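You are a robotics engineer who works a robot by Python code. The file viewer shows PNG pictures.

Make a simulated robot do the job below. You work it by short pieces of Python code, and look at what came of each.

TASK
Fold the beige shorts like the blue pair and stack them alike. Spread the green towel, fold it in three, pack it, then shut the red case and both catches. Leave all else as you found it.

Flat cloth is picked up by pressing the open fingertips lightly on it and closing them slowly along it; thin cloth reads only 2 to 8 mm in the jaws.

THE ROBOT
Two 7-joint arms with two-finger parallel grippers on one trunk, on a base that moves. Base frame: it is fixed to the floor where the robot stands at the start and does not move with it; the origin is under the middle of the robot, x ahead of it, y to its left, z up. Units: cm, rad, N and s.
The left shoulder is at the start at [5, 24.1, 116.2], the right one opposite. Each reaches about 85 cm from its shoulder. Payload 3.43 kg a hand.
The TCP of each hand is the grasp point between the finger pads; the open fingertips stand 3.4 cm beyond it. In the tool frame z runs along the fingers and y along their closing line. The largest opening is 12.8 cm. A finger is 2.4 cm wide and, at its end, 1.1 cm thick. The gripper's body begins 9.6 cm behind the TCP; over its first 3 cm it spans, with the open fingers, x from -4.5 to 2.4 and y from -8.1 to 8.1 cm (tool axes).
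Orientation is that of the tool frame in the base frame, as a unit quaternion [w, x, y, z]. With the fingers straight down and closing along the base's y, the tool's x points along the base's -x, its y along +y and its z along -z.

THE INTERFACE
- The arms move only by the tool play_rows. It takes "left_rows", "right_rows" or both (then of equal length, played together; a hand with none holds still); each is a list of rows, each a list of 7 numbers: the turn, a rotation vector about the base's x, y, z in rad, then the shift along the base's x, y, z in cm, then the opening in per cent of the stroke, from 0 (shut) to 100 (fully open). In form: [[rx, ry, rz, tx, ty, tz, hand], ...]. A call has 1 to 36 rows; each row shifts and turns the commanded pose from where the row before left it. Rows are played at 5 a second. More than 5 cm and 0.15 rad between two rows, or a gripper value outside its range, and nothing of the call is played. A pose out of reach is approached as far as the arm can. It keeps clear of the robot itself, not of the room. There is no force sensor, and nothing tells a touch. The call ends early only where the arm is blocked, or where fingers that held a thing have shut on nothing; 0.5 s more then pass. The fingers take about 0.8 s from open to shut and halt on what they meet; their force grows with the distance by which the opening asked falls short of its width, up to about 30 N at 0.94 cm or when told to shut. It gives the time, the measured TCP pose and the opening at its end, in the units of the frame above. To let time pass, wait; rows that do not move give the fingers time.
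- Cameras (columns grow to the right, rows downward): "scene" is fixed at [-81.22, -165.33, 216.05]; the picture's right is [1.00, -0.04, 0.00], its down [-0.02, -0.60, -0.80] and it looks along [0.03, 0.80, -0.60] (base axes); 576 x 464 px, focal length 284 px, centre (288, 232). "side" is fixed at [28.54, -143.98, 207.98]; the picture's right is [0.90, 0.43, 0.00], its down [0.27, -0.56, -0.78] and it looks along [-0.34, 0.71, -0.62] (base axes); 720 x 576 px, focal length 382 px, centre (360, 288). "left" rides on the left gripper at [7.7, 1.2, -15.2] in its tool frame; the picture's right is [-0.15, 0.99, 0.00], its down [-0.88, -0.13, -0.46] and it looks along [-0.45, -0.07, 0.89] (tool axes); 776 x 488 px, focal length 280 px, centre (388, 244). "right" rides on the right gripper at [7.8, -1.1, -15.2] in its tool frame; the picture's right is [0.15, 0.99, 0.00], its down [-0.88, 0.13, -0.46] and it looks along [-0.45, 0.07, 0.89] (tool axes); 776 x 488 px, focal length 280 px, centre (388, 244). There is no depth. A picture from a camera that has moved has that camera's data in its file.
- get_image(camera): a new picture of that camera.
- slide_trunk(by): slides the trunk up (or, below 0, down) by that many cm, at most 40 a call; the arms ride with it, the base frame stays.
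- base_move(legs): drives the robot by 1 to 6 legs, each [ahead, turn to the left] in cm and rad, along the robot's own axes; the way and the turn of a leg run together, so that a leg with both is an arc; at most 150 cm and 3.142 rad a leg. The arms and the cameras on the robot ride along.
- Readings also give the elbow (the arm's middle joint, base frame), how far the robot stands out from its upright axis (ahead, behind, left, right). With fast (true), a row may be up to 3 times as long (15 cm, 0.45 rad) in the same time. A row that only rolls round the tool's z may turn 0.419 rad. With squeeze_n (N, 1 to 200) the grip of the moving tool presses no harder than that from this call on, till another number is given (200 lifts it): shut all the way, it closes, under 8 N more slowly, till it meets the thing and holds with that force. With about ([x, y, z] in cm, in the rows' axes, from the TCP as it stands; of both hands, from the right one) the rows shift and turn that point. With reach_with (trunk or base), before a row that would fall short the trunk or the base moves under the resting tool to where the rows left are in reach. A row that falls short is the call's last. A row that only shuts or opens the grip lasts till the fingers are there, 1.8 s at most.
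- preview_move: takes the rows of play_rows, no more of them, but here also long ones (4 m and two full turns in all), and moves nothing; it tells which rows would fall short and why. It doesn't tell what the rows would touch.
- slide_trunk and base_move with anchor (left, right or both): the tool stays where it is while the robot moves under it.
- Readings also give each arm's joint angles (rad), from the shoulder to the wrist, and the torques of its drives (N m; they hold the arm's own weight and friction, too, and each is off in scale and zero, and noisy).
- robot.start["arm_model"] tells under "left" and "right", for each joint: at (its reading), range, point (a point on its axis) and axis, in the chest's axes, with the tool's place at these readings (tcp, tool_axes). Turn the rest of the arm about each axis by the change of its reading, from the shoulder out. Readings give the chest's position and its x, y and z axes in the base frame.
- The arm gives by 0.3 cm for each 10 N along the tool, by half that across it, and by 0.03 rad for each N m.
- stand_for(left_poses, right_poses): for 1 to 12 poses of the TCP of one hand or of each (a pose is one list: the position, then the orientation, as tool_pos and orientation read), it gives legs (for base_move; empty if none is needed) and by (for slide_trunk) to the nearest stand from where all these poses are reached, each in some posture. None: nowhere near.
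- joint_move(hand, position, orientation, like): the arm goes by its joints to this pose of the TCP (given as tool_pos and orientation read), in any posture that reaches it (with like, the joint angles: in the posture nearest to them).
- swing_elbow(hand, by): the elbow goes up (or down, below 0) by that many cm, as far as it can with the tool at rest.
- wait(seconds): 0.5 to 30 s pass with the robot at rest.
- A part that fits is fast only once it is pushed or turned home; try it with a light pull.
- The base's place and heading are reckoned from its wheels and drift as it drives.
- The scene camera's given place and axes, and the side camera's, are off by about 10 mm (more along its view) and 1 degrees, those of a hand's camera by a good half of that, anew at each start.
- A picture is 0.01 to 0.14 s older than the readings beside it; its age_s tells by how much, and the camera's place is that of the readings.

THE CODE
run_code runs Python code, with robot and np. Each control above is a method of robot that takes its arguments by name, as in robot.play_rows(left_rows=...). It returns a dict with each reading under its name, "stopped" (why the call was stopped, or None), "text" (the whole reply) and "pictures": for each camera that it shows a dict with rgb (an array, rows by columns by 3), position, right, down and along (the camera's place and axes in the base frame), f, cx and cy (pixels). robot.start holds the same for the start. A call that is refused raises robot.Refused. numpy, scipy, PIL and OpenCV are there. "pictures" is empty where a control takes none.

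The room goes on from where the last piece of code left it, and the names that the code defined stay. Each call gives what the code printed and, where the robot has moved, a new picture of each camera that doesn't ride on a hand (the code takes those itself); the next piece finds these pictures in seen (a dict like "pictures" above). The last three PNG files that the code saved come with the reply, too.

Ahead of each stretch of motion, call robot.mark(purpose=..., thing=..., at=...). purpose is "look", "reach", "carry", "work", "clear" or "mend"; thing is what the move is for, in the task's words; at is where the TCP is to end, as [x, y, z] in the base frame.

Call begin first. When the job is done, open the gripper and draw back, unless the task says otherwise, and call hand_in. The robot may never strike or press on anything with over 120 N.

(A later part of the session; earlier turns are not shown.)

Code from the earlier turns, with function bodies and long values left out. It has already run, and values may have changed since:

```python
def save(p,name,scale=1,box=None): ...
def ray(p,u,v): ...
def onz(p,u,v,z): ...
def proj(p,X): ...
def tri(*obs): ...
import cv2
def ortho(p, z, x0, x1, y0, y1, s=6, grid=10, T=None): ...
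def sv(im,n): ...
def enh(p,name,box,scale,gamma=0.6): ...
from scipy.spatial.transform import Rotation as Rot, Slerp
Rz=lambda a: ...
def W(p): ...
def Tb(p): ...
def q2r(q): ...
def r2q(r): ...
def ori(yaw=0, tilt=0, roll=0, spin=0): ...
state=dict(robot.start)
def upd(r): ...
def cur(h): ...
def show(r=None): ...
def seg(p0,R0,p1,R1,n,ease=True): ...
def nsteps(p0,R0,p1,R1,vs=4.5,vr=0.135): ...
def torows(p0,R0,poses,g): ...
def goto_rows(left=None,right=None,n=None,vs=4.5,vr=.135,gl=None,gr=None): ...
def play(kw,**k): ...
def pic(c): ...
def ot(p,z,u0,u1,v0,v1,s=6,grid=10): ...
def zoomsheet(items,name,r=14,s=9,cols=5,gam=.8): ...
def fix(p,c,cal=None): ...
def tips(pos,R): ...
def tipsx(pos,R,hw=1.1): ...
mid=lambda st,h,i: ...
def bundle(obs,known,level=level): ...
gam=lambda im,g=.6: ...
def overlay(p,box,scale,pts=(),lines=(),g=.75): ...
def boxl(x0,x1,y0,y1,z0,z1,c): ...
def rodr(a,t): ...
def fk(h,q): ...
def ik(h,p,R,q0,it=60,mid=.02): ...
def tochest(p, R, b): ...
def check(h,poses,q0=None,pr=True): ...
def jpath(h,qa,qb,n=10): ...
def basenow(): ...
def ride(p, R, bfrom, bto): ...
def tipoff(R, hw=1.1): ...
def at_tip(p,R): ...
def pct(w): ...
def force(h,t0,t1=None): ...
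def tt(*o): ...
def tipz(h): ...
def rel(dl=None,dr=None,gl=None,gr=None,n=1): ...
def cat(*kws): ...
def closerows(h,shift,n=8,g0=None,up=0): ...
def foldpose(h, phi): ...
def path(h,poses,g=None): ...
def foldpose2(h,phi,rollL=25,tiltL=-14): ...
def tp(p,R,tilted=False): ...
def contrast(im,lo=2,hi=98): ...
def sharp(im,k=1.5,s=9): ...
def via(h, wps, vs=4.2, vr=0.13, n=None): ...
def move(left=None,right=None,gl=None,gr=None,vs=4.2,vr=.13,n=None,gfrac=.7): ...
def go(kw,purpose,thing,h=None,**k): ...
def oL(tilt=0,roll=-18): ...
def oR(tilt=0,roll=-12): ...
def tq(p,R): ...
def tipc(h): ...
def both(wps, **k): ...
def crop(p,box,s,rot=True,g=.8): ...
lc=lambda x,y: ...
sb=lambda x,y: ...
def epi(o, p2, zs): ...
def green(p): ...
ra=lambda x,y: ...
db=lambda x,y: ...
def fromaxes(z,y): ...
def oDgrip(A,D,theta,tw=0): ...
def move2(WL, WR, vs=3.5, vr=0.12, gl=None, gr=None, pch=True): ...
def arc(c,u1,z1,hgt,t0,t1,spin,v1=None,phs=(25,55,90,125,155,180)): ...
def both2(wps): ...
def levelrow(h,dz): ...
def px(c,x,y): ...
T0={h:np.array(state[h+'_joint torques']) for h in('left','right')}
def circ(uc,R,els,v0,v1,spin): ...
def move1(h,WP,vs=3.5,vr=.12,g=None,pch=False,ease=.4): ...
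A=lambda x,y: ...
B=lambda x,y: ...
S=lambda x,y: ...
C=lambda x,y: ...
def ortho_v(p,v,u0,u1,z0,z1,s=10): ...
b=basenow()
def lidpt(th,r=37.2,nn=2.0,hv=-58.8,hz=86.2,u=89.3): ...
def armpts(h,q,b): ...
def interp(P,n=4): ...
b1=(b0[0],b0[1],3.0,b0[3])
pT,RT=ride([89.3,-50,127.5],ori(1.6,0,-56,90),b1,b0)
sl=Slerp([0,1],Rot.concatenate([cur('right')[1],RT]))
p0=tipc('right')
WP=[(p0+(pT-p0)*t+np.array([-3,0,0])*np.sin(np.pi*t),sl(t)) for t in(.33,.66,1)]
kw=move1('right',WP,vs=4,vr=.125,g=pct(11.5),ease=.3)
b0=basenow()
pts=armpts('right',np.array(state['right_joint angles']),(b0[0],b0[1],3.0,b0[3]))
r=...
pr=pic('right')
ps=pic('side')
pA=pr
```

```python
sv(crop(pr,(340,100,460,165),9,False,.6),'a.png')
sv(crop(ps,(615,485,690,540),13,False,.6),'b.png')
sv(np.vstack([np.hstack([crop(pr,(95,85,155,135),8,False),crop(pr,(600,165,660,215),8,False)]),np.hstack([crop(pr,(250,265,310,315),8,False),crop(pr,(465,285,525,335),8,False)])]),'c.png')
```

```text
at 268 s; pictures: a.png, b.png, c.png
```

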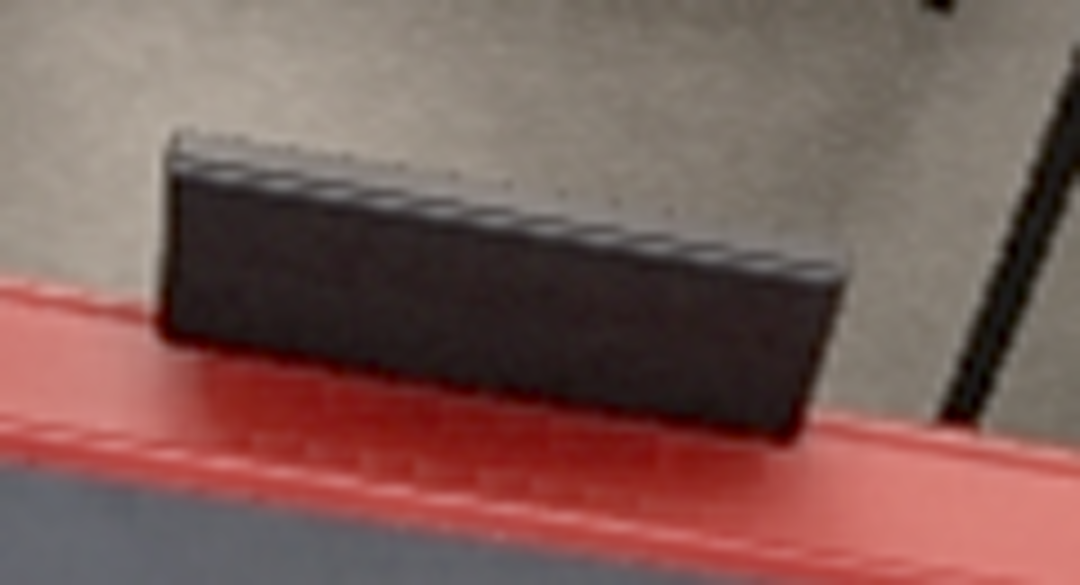

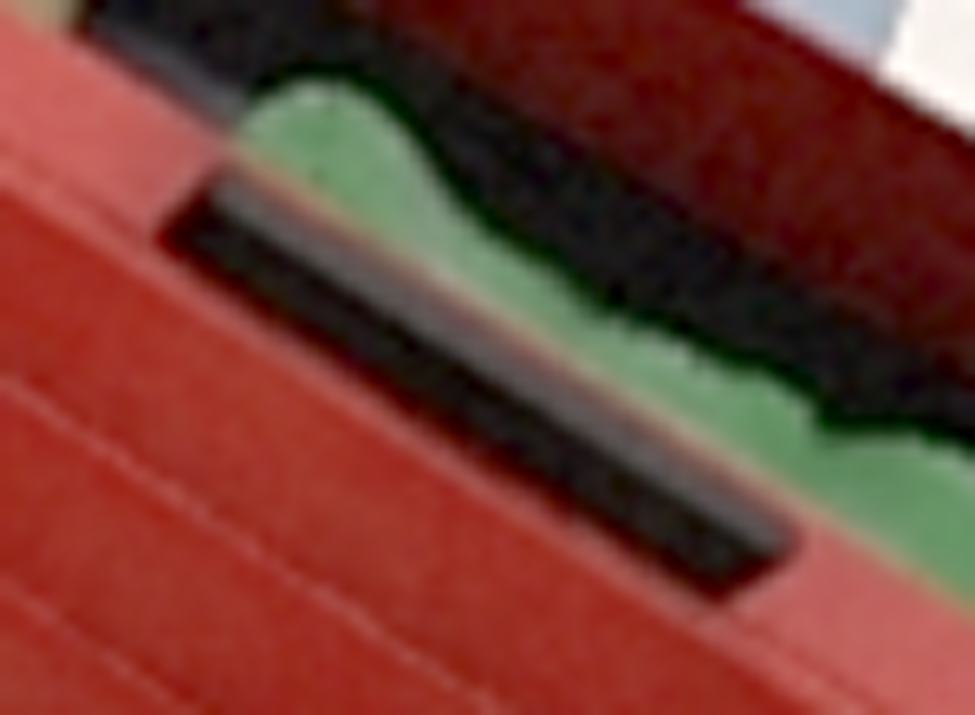

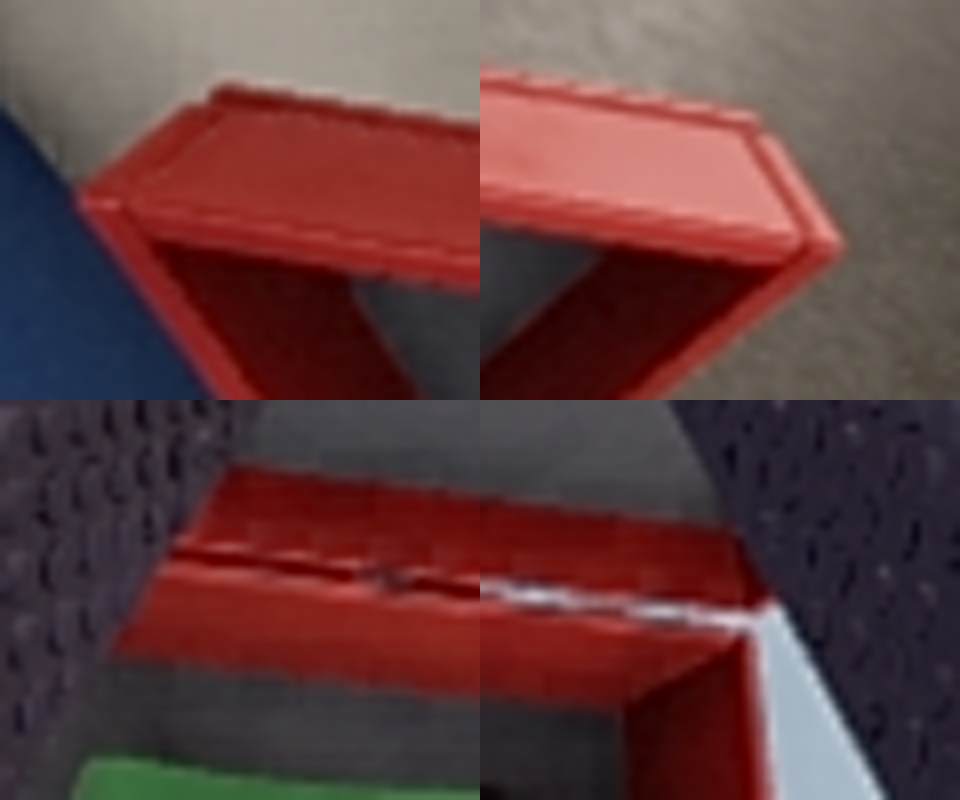

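```python
FA=fix(pA,'right');fs=fix(ps,'side')
A=lambda x,y:(FA,340+x/9-.5,100+y/9-.5);S=lambda x,y:(fs,615+x/13-.5,485+y/13-.5)
print('tab top near rim-side',tt(A(846,272),S(228,165)))
print('tab top far rim-side',tt(A(166,165),S(805,535)))
print('tab top near back',tt(A(835,238),S(203,195)))
print('tab top far back',tt(A(178,130),S(780,562)))
print('lid near rim corner',tt((FA,600+(848-480)/8-.5,165+245/8-.5),(fs,480+155/4-.5,395+122/4-.5)))
print('lid near back corner',tt((FA,600+(755-480)/8-.5,165+116/8-.5),(fs,480+133/4-.5,395+160/4-.5)))
def onv(p,x,y,v):
    d=p['along']+p['right']*(x-p['cx'])/p['f']+p['down']*(y-p['cy'])/p['f'];o=Tb(p['position']);d=Tb(d)
    return (o+d*(v-o[1])/d[1]).round(2)
for v in(-62.3,-62.8,-63.3):
    a=onv(FA,600+(848-480)/8-.5,165+245/8-.5,v);c=onv(FA,95+76/8-.5,85+200/8-.5,v);print(v,a,c,np.linalg.norm(a-c))
for v in(-64,-64.5):
    print(v,[onv(*A(*x),v) for x in((846,272),(166,165),(800,440),(158,335))])
for x in((465+(765-480)/8-.5,285+220/8-.5),(250+175/8-.5,265+152/8-.5)):
    print([Tb(onz(FA,*x,z)).round(2) for z in(85.8,86.2,86.6)])
```

```text
tab top near rim-side (array([ 85.8 , -64.85, 124.55]), [0.12, 0.12])
tab top far rim-side (array([ 93.65, -64.68, 124.47]), [0.14, 0.14])
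tab top near back (array([ 85.8 , -65.55, 124.43]), [0.25, 0.25])
tab top far back (array([ 93.54, -65.34, 124.44]), [0.22, 0.22])
lid near rim corner (array([ 60.82, -63.33, 122.2 ]), [0.11, 0.11])
lid near back corner (array([ 60.88, -66.23, 121.71]), [0.21, 0.21])
-62.3 [ 61.97 -62.3  123.12] [119.   -62.3  122.09] 57.03930048659433
-62.8 [ 61.34 -62.8  122.67] [119.64 -62.8  121.62] 58.30945463644811
-63.3 [ 60.71 -63.3  122.22] [120.27 -63.3  121.15] 59.56961054094612
-64 [array([ 86.07, -64.  , 125.21]), array([ 93.69, -64.  , 125.03]), array([ 85.99, -64.  , 122.83]), array([ 93.72, -64.  , 122.72])]
-64.5 [array([ 85.98, -64.5 , 124.84]), array([ 93.76, -64.5 , 124.65]), array([ 85.9 , -64.5 , 122.41]), array([ 93.79, -64.5 , 122.3 ])]
[array([ 60.31, -59.97,  85.8 ]), array([ 60.52, -59.83,  86.2 ]), array([ 60.72, -59.69,  86.6 ])]
[array([109.93, -59.  ,  85.8 ]), array([109.79, -58.87,  86.2 ]), array([109.66, -58.74,  86.6 ])]
at 268 s; pictures: none, as the robot has not moved
```

```python
YW=1.1
def lidP(ang,r=37.95):
    a=np.radians(ang);loc=np.array([0,r*np.cos(a),r*np.sin(a)])
    return np.array([89.75,-59.25,86.2])+Rz(np.radians(YW)).apply(loc)
def lidtip(ang,rl,s=0.5,r=37.95):
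    R=ori(YW,0,rl,90);return (lidP(ang,r)+s*Tb(R.apply([0,0,1])),R)
p,R=lidtip(98.8,-56);print(p)
d=Tb(R.apply([0,0,1]))
kw=move1('right',[(p-6*d,R),(p,R)],vs=2.6,g=pct(10.5),ease=.6,pch=True)
r=go(kw,'reach','red case lid')
T0['right']=np.array(state['right_joint torques'])
print(tipc('right'))
pr=pic('right');ps=pic('side');pB=pr
sv(crop(pr,(240,130,560,290),3.2,False,.6),'a.png')
sv(crop(ps,(605,455,720,550),9,False,.6),'b.png')
```

```text
[ 89.86941445 -65.46918494 123.42367062]
rows 9
left uvz [ 62.55  34.38 104.97] z-axis [-0.   -0.01 -1.  ] y-axis [ 0.61  0.8  -0.01] w 5.92 elbow [ 40.  55. 126.] q [ 2.08  1.41 -1.89  2.27  1.75 -1.66  0.15]
right uvz [ 89.8  -62.7  125.31] z-axis [ 0.02 -0.83 -0.56] y-axis [-1.   -0.02  0.  ] w 10.55 elbow [ 60. -43. 135.] q [ 2.14  0.74 -2.22  0.86  1.05 -1.65 -1.63]
base uv [31.7 -0.2] hd 0.048 chest z 122.83 t 270.4
[ 89.86 -65.53 123.42]
at 270 s; pictures: scene, side, a.png, b.png
```

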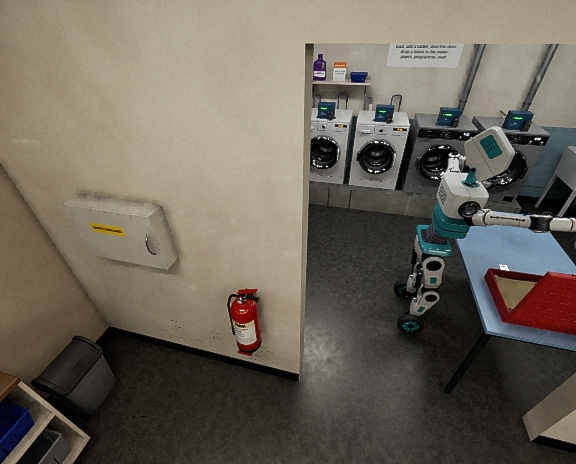

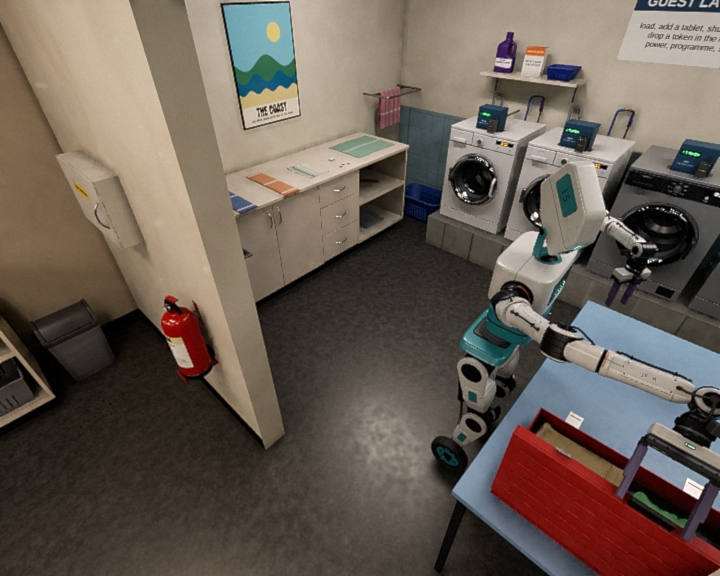

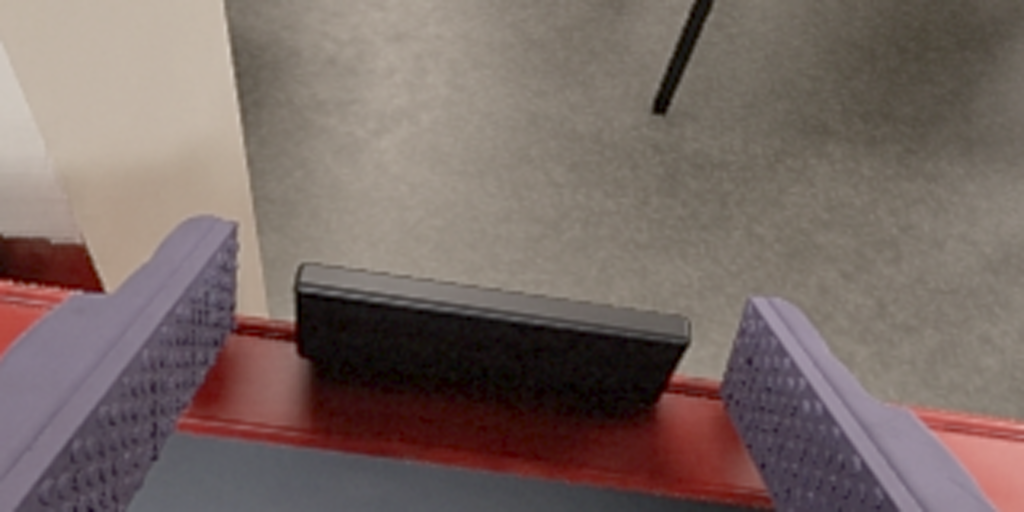

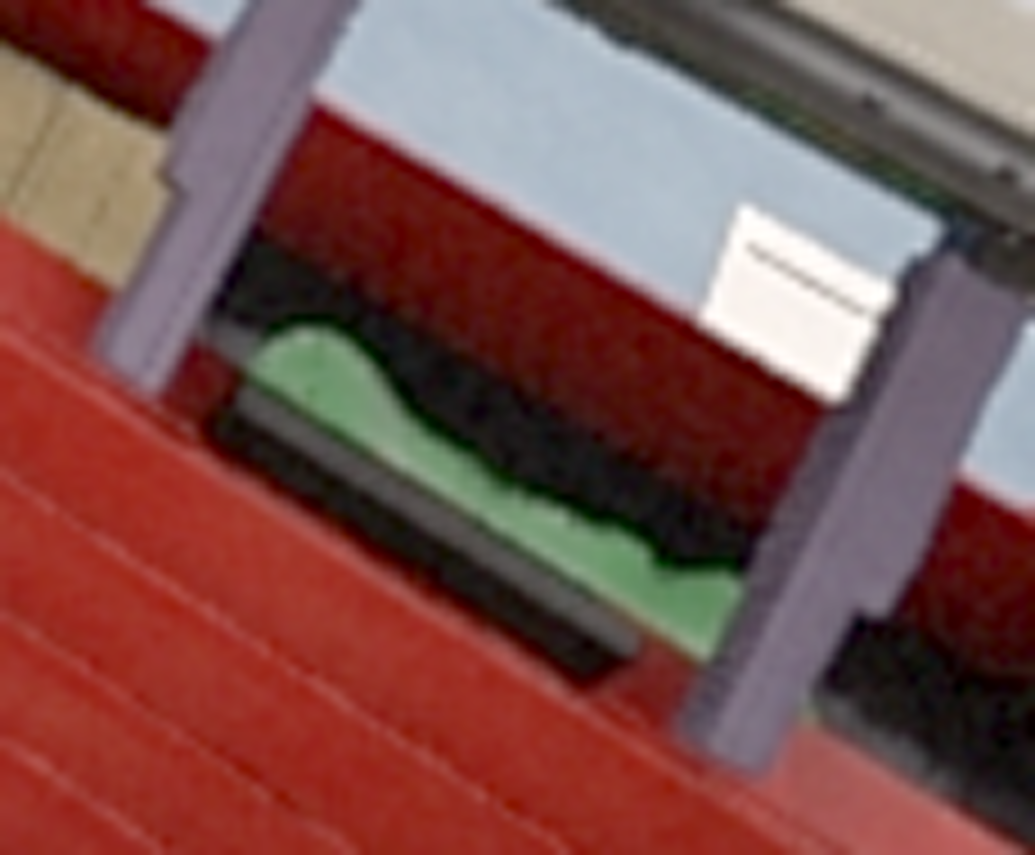

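```python
r=go({'right_rows':[[0,0,0,0,0,0,float(pct(8.6))],[0,0,0,0,0,0,float(pct(6.5))]]},'reach','red case lid')
print(force('right',T0['right']))
w=state['right_opening'] if 'right_opening' in state else None
print([k for k in state if 'right' in k])
WP=[lidtip(a,-56) for a in(94,88,82,76)]
kw=move1('right',WP,vs=2.2,ease=.6)
full=move1('right',[lidtip(a,rl) for a,rl in((94,-56),(85,-56),(70,-55),(55,-53),(40,-50),(25,-46),(12,-43),(3.1,-41))],vs=3,ease=.6)
print(robot.preview_move(**full)['text'])
pr=pic('right');sv(crop(pr,(240,130,560,290),3.2,False,.6),'a.png')
```

```text
left uvz [ 62.55  34.37 104.97] z-axis [-0.   -0.01 -1.  ] y-axis [ 0.61  0.8  -0.01] w 5.92 elbow [ 40.  55. 126.] q [ 2.08  1.41 -1.89  2.27  1.75 -1.66  0.15]
right uvz [ 89.76 -62.75 125.27] z-axis [ 0.02 -0.83 -0.56] y-axis [-1.   -0.02  0.  ] w 7.97 elbow [ 60. -43. 135.] q [ 2.14  0.74 -2.22  0.87  1.04 -1.65 -1.63]
base uv [31.7 -0.2] hd 0.048 chest z 122.83 t 271.6
[ 0.2  0.6 -0.3]
['right_tool_pos', 'right_orientation', 'right_gripper_width', 'right_joint angles', 'right_joint torques', 'right_elbow', "right joints allow a turn about the tool's z of", 'right hand out of reach, approached as far as the arm can']
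rows 9
rows 28
every row is in reach
at 272 s; pictures: scene, side, a.png
```

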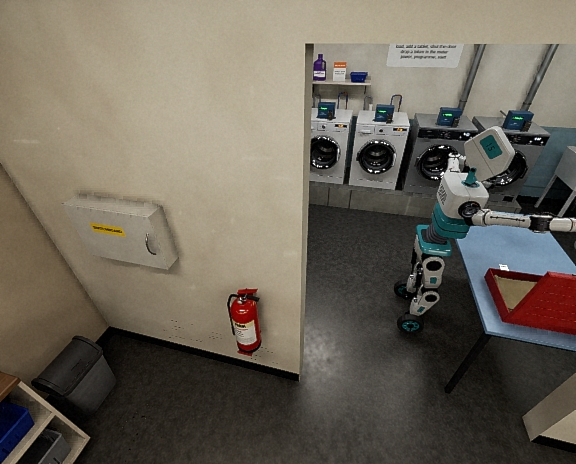

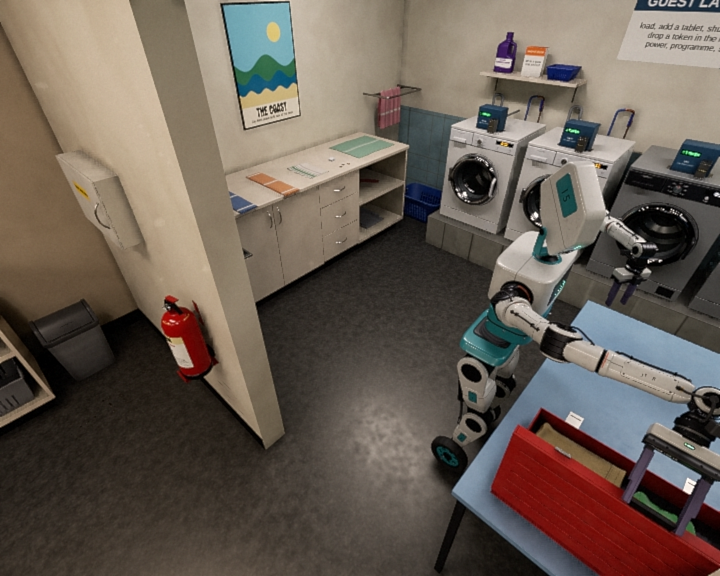

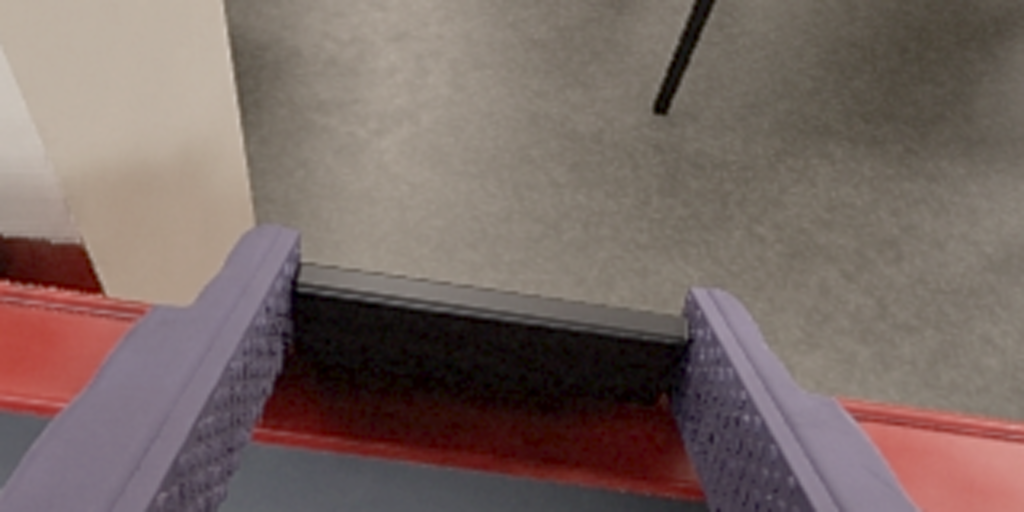

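```python
kw=move1('right',[lidtip(a,rl) for a,rl in((93,-56),(86,-56),(79,-56),(72,-55))],vs=2.6,ease=.6)
r=go(kw,'work','red case lid')
print(tipc('right'),force('right',T0['right']))
pr=pic('right');ps2=pic('side')
sv(crop(pr,(100,110,700,400),1.7,False,.6),'a.png')
sv(np.hstack([crop(ps,(480,395,620,535),4,False,.7),crop(ps2,(480,395,620,535),4,False,.7)]),'b.png')
```

```text
rows 9
left uvz [ 62.53  34.36 104.99] z-axis [-0.   -0.01 -1.  ] y-axis [ 0.61  0.8  -0.01] w 5.92 elbow [ 40.  55. 126.] q [ 2.08  1.41 -1.89  2.27  1.75 -1.66  0.15]
right uvz [ 89.38 -45.14 124.01] z-axis [ 0.02 -0.82 -0.57] y-axis [-1.   -0.02 -0.  ] w 8.0 elbow [ 62. -39. 136.] q [ 2.11  0.59 -2.06  1.16  1.13 -1.99 -1.3 ]
base uv [31.7 -0.2] hd 0.048 chest z 122.83 t 273.8
[ 89.44 -47.93 122.08] [ 0.6 -0.4  1.5]
at 274 s; pictures: scene, side, a.png, b.png
```

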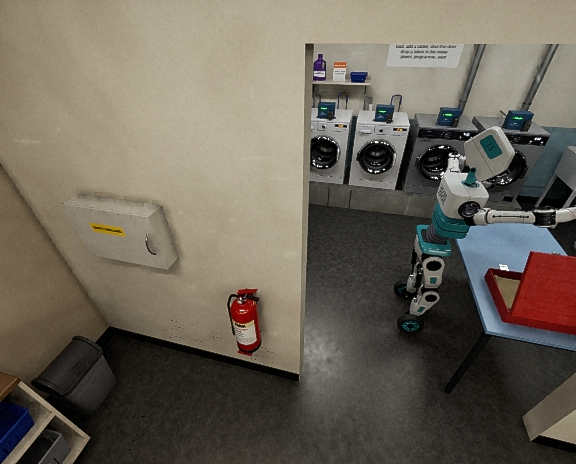

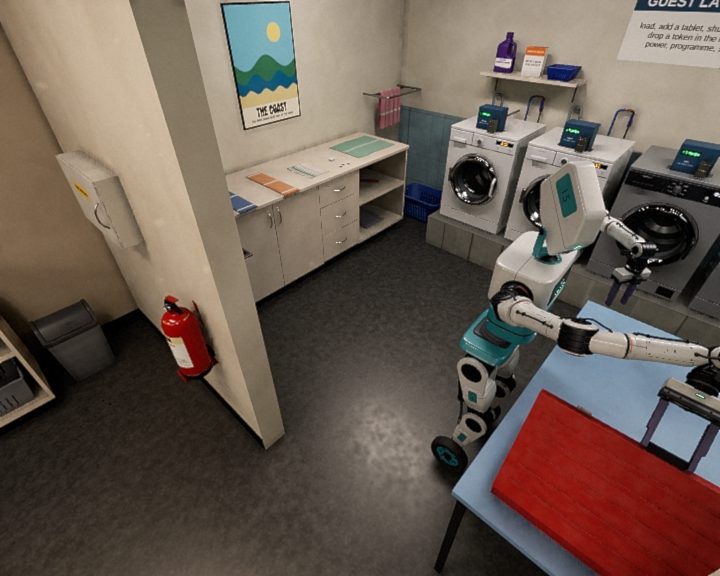

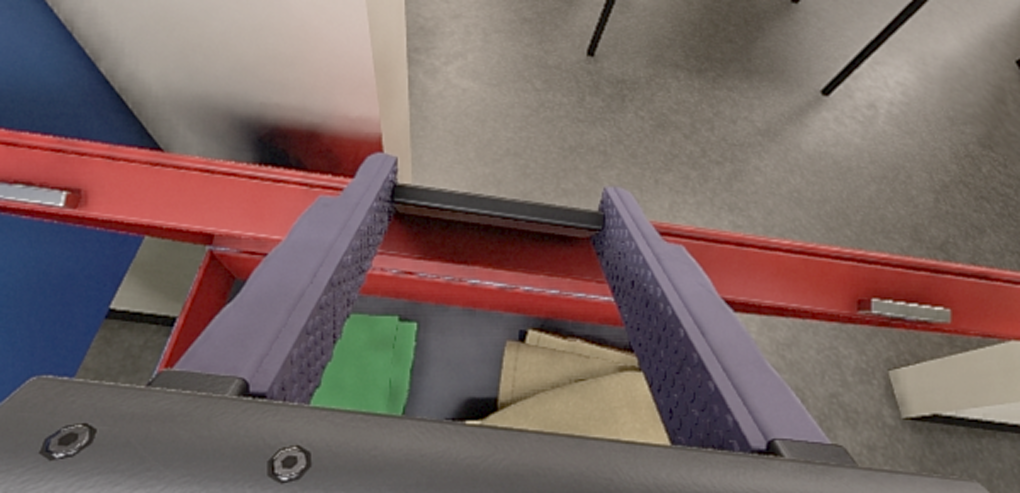

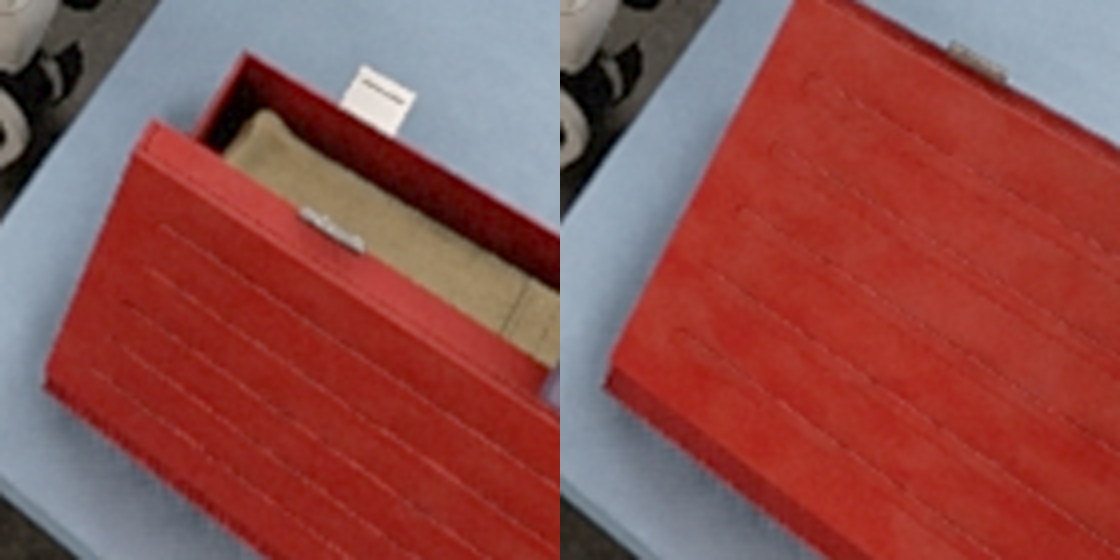

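```python
kw=move1('right',[lidtip(a,rl) for a,rl in((62,-53),(50,-50),(38,-47),(26,-44),(14,-42),(7,-41),(3.1,-40.5))],vs=2.7,ease=.9)
r=go(kw,'work','red case lid')
print(tipc('right'),lidtip(3.1,-40.5)[0],force('right',T0['right']))
pr=pic('right');ps=pic('side');pl=pic('left');pC=pr
sv(gam(np.asarray(pr['rgb']),.7),'a.png')
sv(gam(np.asarray(pl['rgb']),.7),'b.png')
sv(crop(ps,(480,385,720,576),4,False,.7),'c.png')
```

```text
rows 25
left uvz [ 62.46  34.4  105.  ] z-axis [-0.   -0.01 -1.  ] y-axis [ 0.61  0.8  -0.01] w 5.92 elbow [ 40.  55. 126.] q [ 2.07  1.41 -1.89  2.27  1.75 -1.66  0.15]
right uvz [ 89.18 -19.47  90.91] z-axis [ 0.01 -0.65 -0.76] y-axis [-1.   -0.02 -0.  ] w 8.0 elbow [ 69. -23. 121.] q [ 1.52  0.07 -2.08  0.9   1.4  -1.69 -0.69]
base uv [31.6 -0.2] hd 0.048 chest z 122.95 t 279.1
[ 89.22 -21.67  88.33] [ 89.02875703 -21.68718103  87.87208797] [-0.9 -4.1 -5.3]
at 279 s; pictures: scene, side, a.png, b.png, c.png
```

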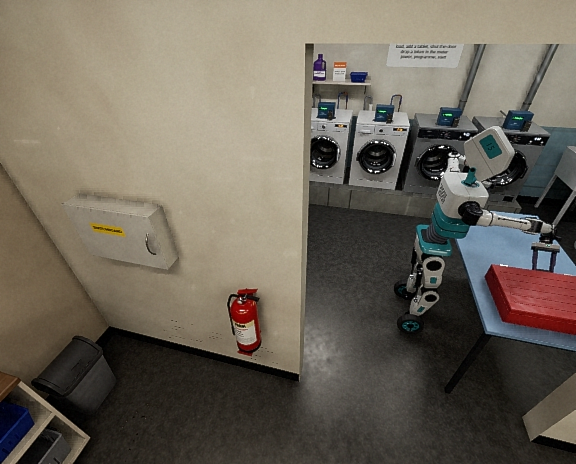

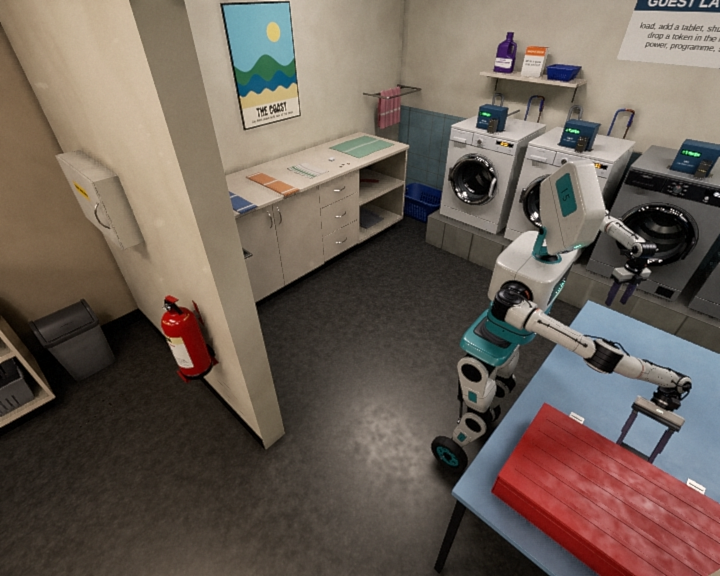

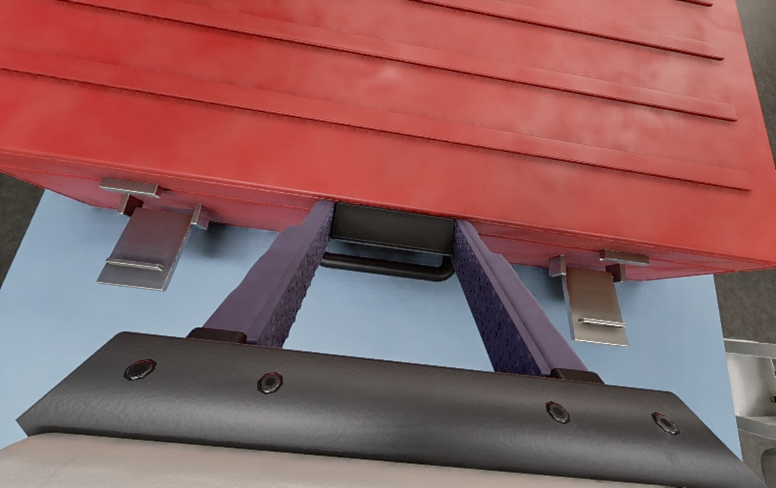

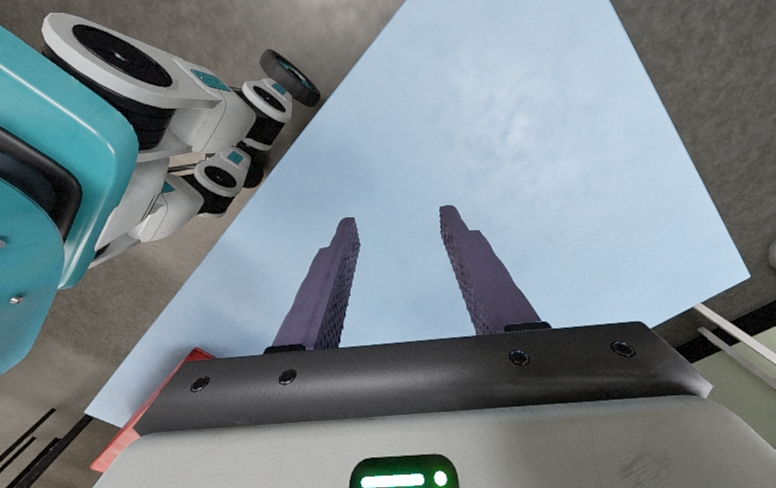

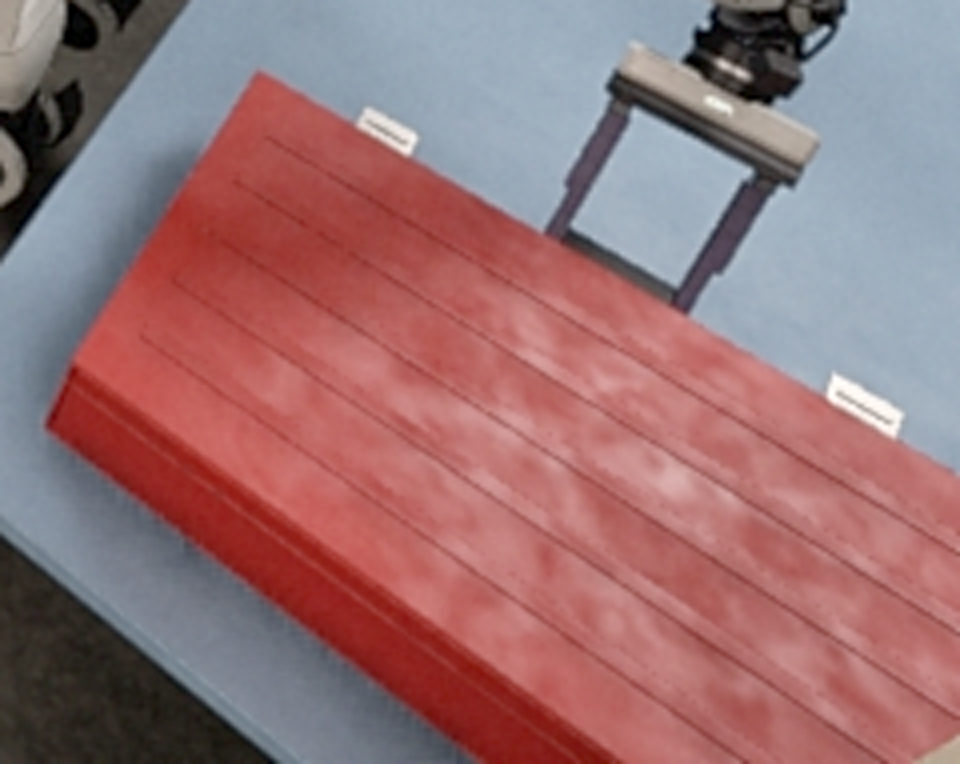

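```python
sv(np.hstack([crop(pC,(85,170,225,300),5,False,.7),crop(pC,(535,235,675,365),5,False,.7)]),'a.png')
sv(np.hstack([crop(ps,(560,402,596,434),16,False,1),crop(ps,(680,470,716,502),16,False,1)]),'b.png')
```

```text
at 279 s; pictures: a.png, b.png
```

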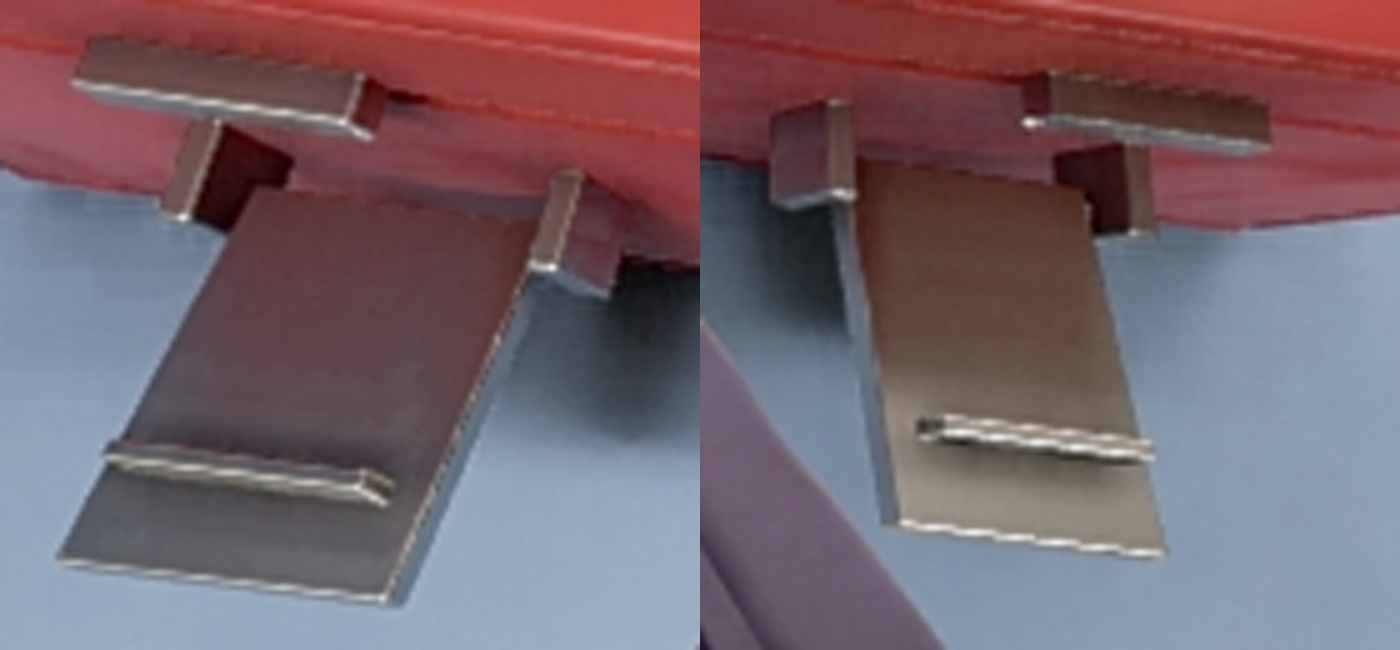

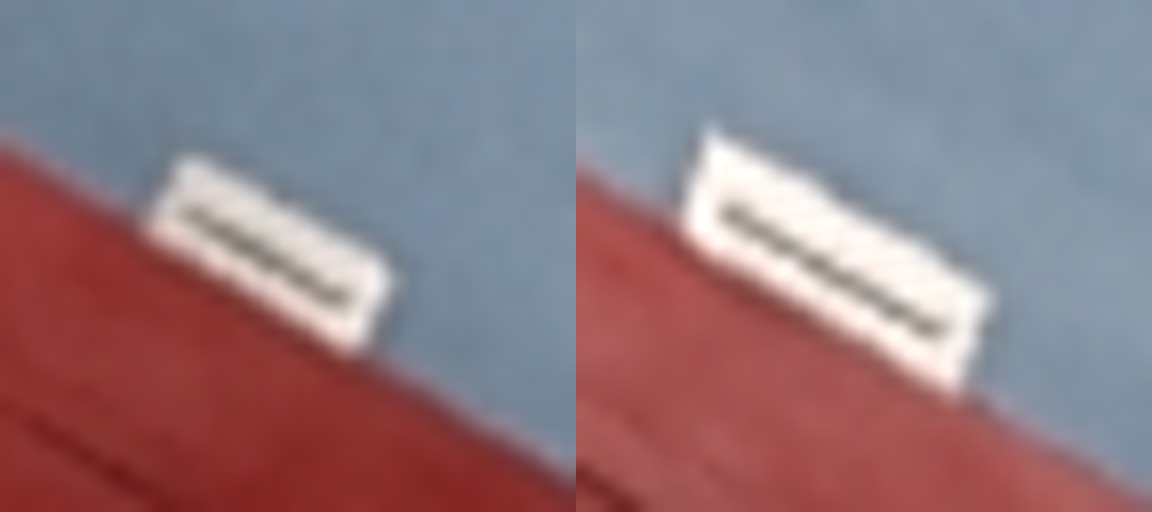

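```python
FC=fix(pC,'right');fs=fix(ps,'side')
Fa=lambda x,y:(FC,85+x/5-.5,170+y/5-.5);Na=lambda x,y:(FC,535+(x-700)/5-.5,235+y/5-.5)
Sn=lambda x,y:(fs,560+x/16-.5,402+y/16-.5);Sf=lambda x,y:(fs,680+(x-576)/16-.5,470+y/16-.5)
tips=[tt(Fa(57,558),Sf(997,292)),tt(Fa(387,600),Sf(708,122)),tt(Na(897,522),Sn(398,268)),tt(Na(1167,555),Sn(186,150))]
for t in tips: print(t)
def ray(p,x,y):
    d=p['along']+p['right']*(x-p['cx'])/p['f']+p['down']*(y-p['cy'])/p['f'];return Tb(p['position']),Tb(d/np.linalg.norm(d))
ax=Rz(np.radians(YW)).apply([1,0,0])
def pair(f,n,D):
    o,d1=ray(*f);_,d2=ray(*n);s=np.linalg.lstsq(np.c_[d1,-d2],ax*D,rcond=None)[0]
    return (o+s[0]*d1).round(2),(o+s[1]*d2).round(2),np.linalg.norm(s[0]*d1-s[1]*d2-ax*D).round(2)
D=(tips[0][0][0]+tips[1][0][0]-tips[2][0][0]-tips[3][0][0])/2;print(D)
for n,f,g in(('tip +u',(57,558),(897,522)),('tip -u',(387,600),(1167,555)),('root +u',(258,187),(857,160)),('root -u',(535,222),(1085,188)),('rib top +u',(105,455),(940,430)),('rib top -u',(362,485),(1155,458)),('striker +u front',(72,83),(1052,113)),('striker -u front',(350,120),(1270,143)),('striker +u back',(88,38),(1050,72)),('cheek -u top front',(543,265),(1140,232))):
    print(n,pair(Fa(*f),Na(*g),D))
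print('tab',[onv(FC,*x,v) for x,v in(((336,203),-23.2),((453,218),-23.3))], 'lid top edge',[Tb(onz(FC,x,y,89.3)).round(1) for x,y in((0,148),(335,198),(776,262))])
```

```text
(array([109.19, -15.41,  84.75]), [0.02, 0.02])
(array([104.5 , -15.48,  84.95]), [0.11, 0.11])
(array([ 73.31, -15.79,  84.43]), [0.19, 0.19])
(array([ 68.66, -15.87,  84.36]), [0.17, 0.17])
35.86
tip +u (array([109.43, -15.4 ,  84.51]), array([ 73.57, -15.9 ,  84.51]), np.float64(0.19))
tip -u (array([104.89, -15.44,  84.54]), array([ 69.04, -15.96,  84.55]), np.float64(0.16))
root +u (array([109.31, -21.41,  83.72]), array([ 73.45, -21.9 ,  83.67]), np.float64(0.2))
root -u (array([105.07, -21.52,  83.74]), array([ 69.22, -22.02,  83.69]), np.float64(0.19))
rib top +u (array([108.97, -16.9 ,  84.92]), array([ 73.12, -17.39,  84.91]), np.float64(0.19))
rib top -u (array([105.42, -16.97,  85.01]), array([ 69.56, -17.42,  84.99]), np.float64(0.24))
striker +u front (array([108.98, -21.52,  87.39]), array([ 73.12, -22.08,  87.35]), np.float64(0.13))
striker -u front (array([105.45, -21.6 ,  87.38]), array([ 69.59, -22.15,  87.34]), np.float64(0.15))
striker +u back (array([108.99, -22.16,  87.42]), array([ 73.13, -22.71,  87.37]), np.float64(0.15))
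cheek -u top front (array([104.5 , -20.75,  84.14]), array([ 68.64, -21.27,  84.11]), np.float64(0.17))
tab [array([ 93.53, -23.2 ,  86.77]), array([ 84.86, -23.3 ,  87.23])] lid top edge [array([114.8,  12.5,  89.3]), array([95.8,  6.3, 89.3]), array([65.9, -3.5, 89.3])]
at 279 s; pictures: none, as the robot has not moved
```

```python
def ray(p,x,y):
    d=np.array(p['along'])+np.array(p['right'])*(x-p['cx'])/p['f']+np.array(p['down'])*(y-p['cy'])/p['f'];return np.array(p['position'],float),d/np.linalg.norm(d)
print('lid top edge',[Tb(onz(FC,x,y,89.3)).round(1) for x,y in((0,148),(335,198),(776,262))])
CATCH={'near':np.array([71.3,-21.9,83.55]),'far':np.array([107.15,-21.4,83.55])}
def edgeoff(R):
    # offset from the fingertip centre to the leading upper corner of the shut fingers (table frame)
    X,Y,Z=[Tb(R.apply(e)) for e in np.eye(3)]
    cs=[0.3*Z+sx*1.1*X+sy*1.0*Y for sx in(-1,1) for sy in(-1,1)]
    return min(cs,key=lambda c:c[1]-0.3*c[2])
def catchpose(c,al,R,r=4.8,off=0.25,dv=0):
    a=np.radians(al);E=CATCH[c]+np.array([0,r*np.cos(a)+off*np.sin(a)+dv,r*np.sin(a)-off*np.cos(a)])
    e=edgeoff(R);p=E-e;p[0]=CATCH[c][0]-0.5*e[0]
    return (p,R)
RN=ori(10,0,-55,-90);RF=ori(38,0,-55,-90)
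bb=(31.65,-0.2,-23,122.9)
for c,R in(('near',RN),('far',RF)):
    print(edgeoff(R).round(2))
    check('left',[(*tq(*catchpose(c,al,R)),bb) for al in(-12,40,90)],np.array([1.6,.5,-1.9,1.7,1.5,-1.2,-.5]))
check('right',[(*tq([82,-37,89.9],ori(-25,0,0,90)),bb)],np.array(state['right_joint angles']));
```

```text
lid top edge [array([113.3, -22.3,  89.3]), array([ 93.3, -22.6,  89.3]), array([ 61.8, -23. ,  89.3])]
[-0.83 -1.04  0.73]
l [ 71. -13.  84.] (31.65, -0.2, -23, 122.9) err 0.0 q [ 0.68  0.83 -1.44  1.97  0.38 -0.41  0.52] elb [ 67.  34. 106.] wr(chest) [ 31.  19. -26.] d 37
l [ 71. -14.  88.] (31.65, -0.2, -23, 122.9) err 0.0 q [ 0.7   0.84 -1.36  2.07  0.5  -0.52  0.44] elb [ 68.  34. 106.] wr(chest) [ 31.  19. -22.] d 35
l [ 71. -18.  90.] (31.65, -0.2, -23, 122.9) err 0.0 q [ 0.71  0.72 -1.29  2.04  0.55 -0.64  0.4 ] elb [ 68.  31. 105.] wr(chest) [ 33.  15. -20.] d 35
[-0.25 -1.31  0.73]
l [106. -13.  84.] (31.65, -0.2, -23, 122.9) err 0.0 q [ 1.    0.43 -1.31  0.83  1.49 -0.29 -0.37] elb [ 73.  21. 108.] wr(chest) [ 56.  26. -26.] d 57
l [106. -14.  88.] (31.65, -0.2, -23, 122.9) err 0.0 q [ 1.03  0.48 -1.26  0.96  1.26 -0.38 -0.13] elb [ 73.  22. 109.] wr(chest) [ 57.  25. -22.] d 56
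l [106. -18.  90.] (31.65, -0.2, -23, 122.9) err 0.0 q [ 1.05  0.38 -1.18  0.91  1.15 -0.45 -0.08] elb [ 73.  19. 109.] wr(chest) [ 58.  22. -20.] d 57
r [ 82. -37.  93.] (31.65, -0.2, -23, 122.9) err 0.0 q [ 1.48  0.26 -1.6   0.88  1.53 -1.47 -0.91] elb [ 52. -42. 120.] wr(chest) [ 61. -14.  -6.] d 57
at 279 s; pictures: none, as the robot has not moved
```

```python
b0=basenow();b1=(b0[0],b0[1],-23.0,b0[3])
dN=Tb(RN.apply([0,0,1]))
pLn=catchpose('near',-12,RN)[0]-9*dN
pL,RLn=ride(pLn,RN,b1,b0);pR,RRn=ride([82,-37,94.5],ori(-24,0,0,90),b1,b0);print(pLn,pL,pR)
cl=tipc('left');cr=tipc('right');slL=Slerp([0,1],Rot.concatenate([cur('left')[1],RLn]));slR=Slerp([0,1],Rot.concatenate([cur('right')[1],RRn]))
WL=[(cl+(pL-cl)*t,slL(t)) for t in(.2,.45,.72,1)]
WR=[(cr+[0,0.0,0.0],slR(0)),(cr+[0.2,1.5,2.8],slR(.2)),(cr+(pR-cr)*[.6,.8,.85],slR(.6)),(pR,RRn)]
kw=move2(WL,WR,vs=3.8,vr=.125,gl=0)
for row in kw['right_rows']: row[6]=float(pct(9.6))
r=go(kw,'reach','catches of the red case',h='left')
if r is not None:
    print(tipc('left'),tipc('right'))
    robot.mark(purpose='reach',thing='catches of the red case',at=W(tq(pLn,RN)[0]).tolist())
    r=upd(robot.base_move(legs=[[0,float(np.radians(-23.0-basenow()[2]))]]));show(r);print(r['stopped'])
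    print(tipc('left'),tipc('right'),basenow())
    pl=pic('left');pr=pic('right');ps=pic('side');pD=pl;pE=pr
    sv(gam(np.asarray(pl['rgb']),.7),'a.png');sv(gam(np.asarray(pr['rgb']),.7),'b.png')
```

```text
[70.43608862 -8.95949475 86.74068059] [70.36836042  8.75580567 86.74068059] [ 92.96601956 -11.47634158  94.5       ]
rows 10 sep 31.3 61.4
left uvz [68.8  10.97 88.66] z-axis [ 0.48 -0.67 -0.57] y-axis [ 0.81  0.58 -0.  ] w 0.0 elbow [ 47.  52. 115.] q [ 1.03  1.13 -1.81  2.24  0.11 -0.32  0.92]
right uvz [ 92.99 -11.44  97.41] z-axis [-0.    0.02 -1.  ] y-axis [-1.   -0.02  0.  ] w 9.6 elbow [ 69. -29. 123.] q [ 1.58  0.27 -1.68  0.91  1.66 -1.49 -0.91]
base uv [31.7 -0.2] hd 0.048 chest z 122.91 t 281.6
[70.42  8.7  86.71] [ 92.99 -11.39  94.01]
left uvz [69.99 -6.51 88.65] z-axis [ 0.14 -0.81 -0.57] y-axis [ 0.99  0.17 -0.  ] w 0.0 elbow [ 68.  40. 115.] q [ 1.02  1.13 -1.81  2.24  0.11 -0.33  0.92]
right uvz [ 81.75 -37.28  97.43] z-axis [ 0.01  0.01 -1.  ] y-axis [-0.91  0.42  0.  ] w 9.6 elbow [ 52. -43. 123.] q [ 1.58  0.28 -1.67  0.92  1.65 -1.49 -0.91]
base uv [31.7 -0.1] hd -0.409 chest z 122.91 t 283.7
None
[70.46 -9.26 86.71] [ 81.76 -37.23  94.03] (31.7, -0.15, -23.43, 122.91)
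at 284 s; pictures: scene, side, a.png, b.png
```

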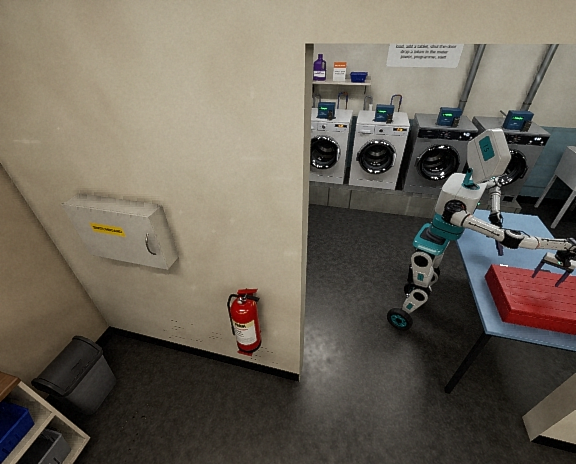

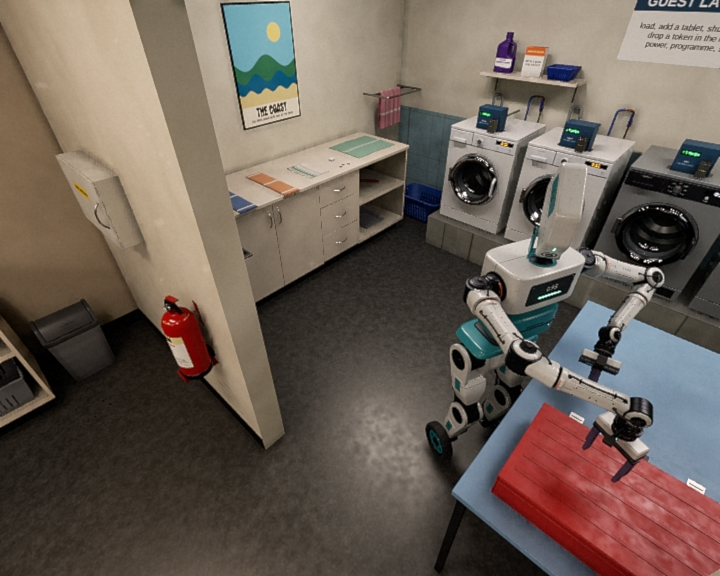

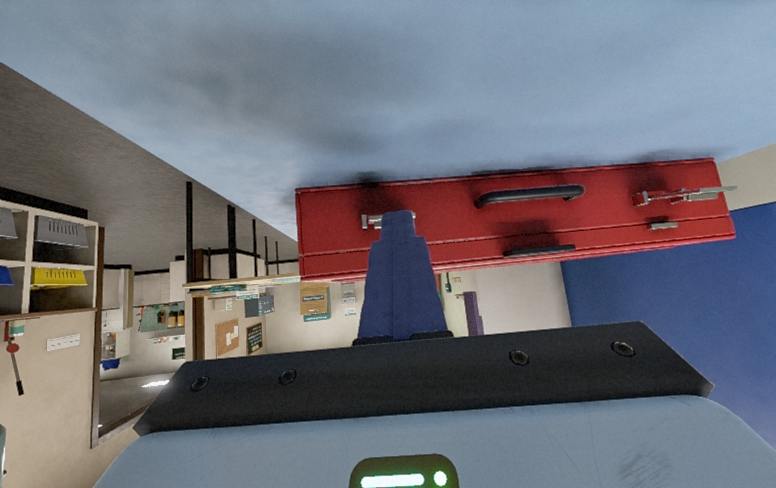

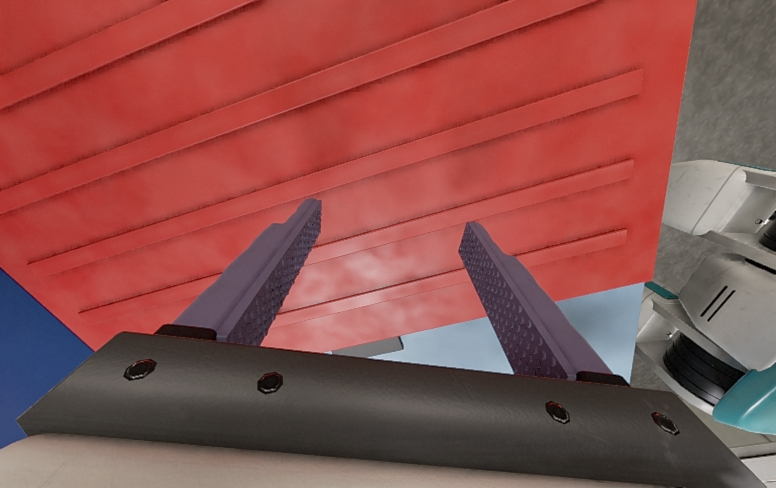

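```python
FD=fix(pD,'left');print(Tb(FD['position']).round(1))
P3={'n+':(73.57,-15.9,84.3),'n-':(69.04,-15.96,84.35),'f+':(109.43,-15.4,84.3),'f-':(104.89,-15.44,84.35),'sf+':(108.98,-21.52,87.39),'sf-':(105.45,-21.6,87.38),'ck':(68.64,-21.27,84.11),'ckf':(104.5,-20.75,84.14),'lidn':(60.6,-23.1,89.3),'lidf':(118.4,-22.2,89.3),'botn':(60.6,-23.1,77.4)}
def mark_on(p,F,box,s):
    im=crop(p,box,s,False,.7).copy()
    for k,x in P3.items():
        q=proj(F,W(np.array(x,float)));c=(int((q[0]+.5-box[0])*s),int((q[1]+.5-box[1])*s))
        cv2.circle(im,c,4,(0,255,0),1);cv2.putText(im,k,(c[0]+5,c[1]-5),0,.5,(255,255,0),1)
    return im
sv(np.vstack([mark_on(pD,FD,(285,170,465,290),5),mark_on(pD,FD,(580,145,760,265),5)])[::1].copy(),'a.png')
```

```text
[67.6 10.4 90.5]
at 284 s; pictures: a.png
```

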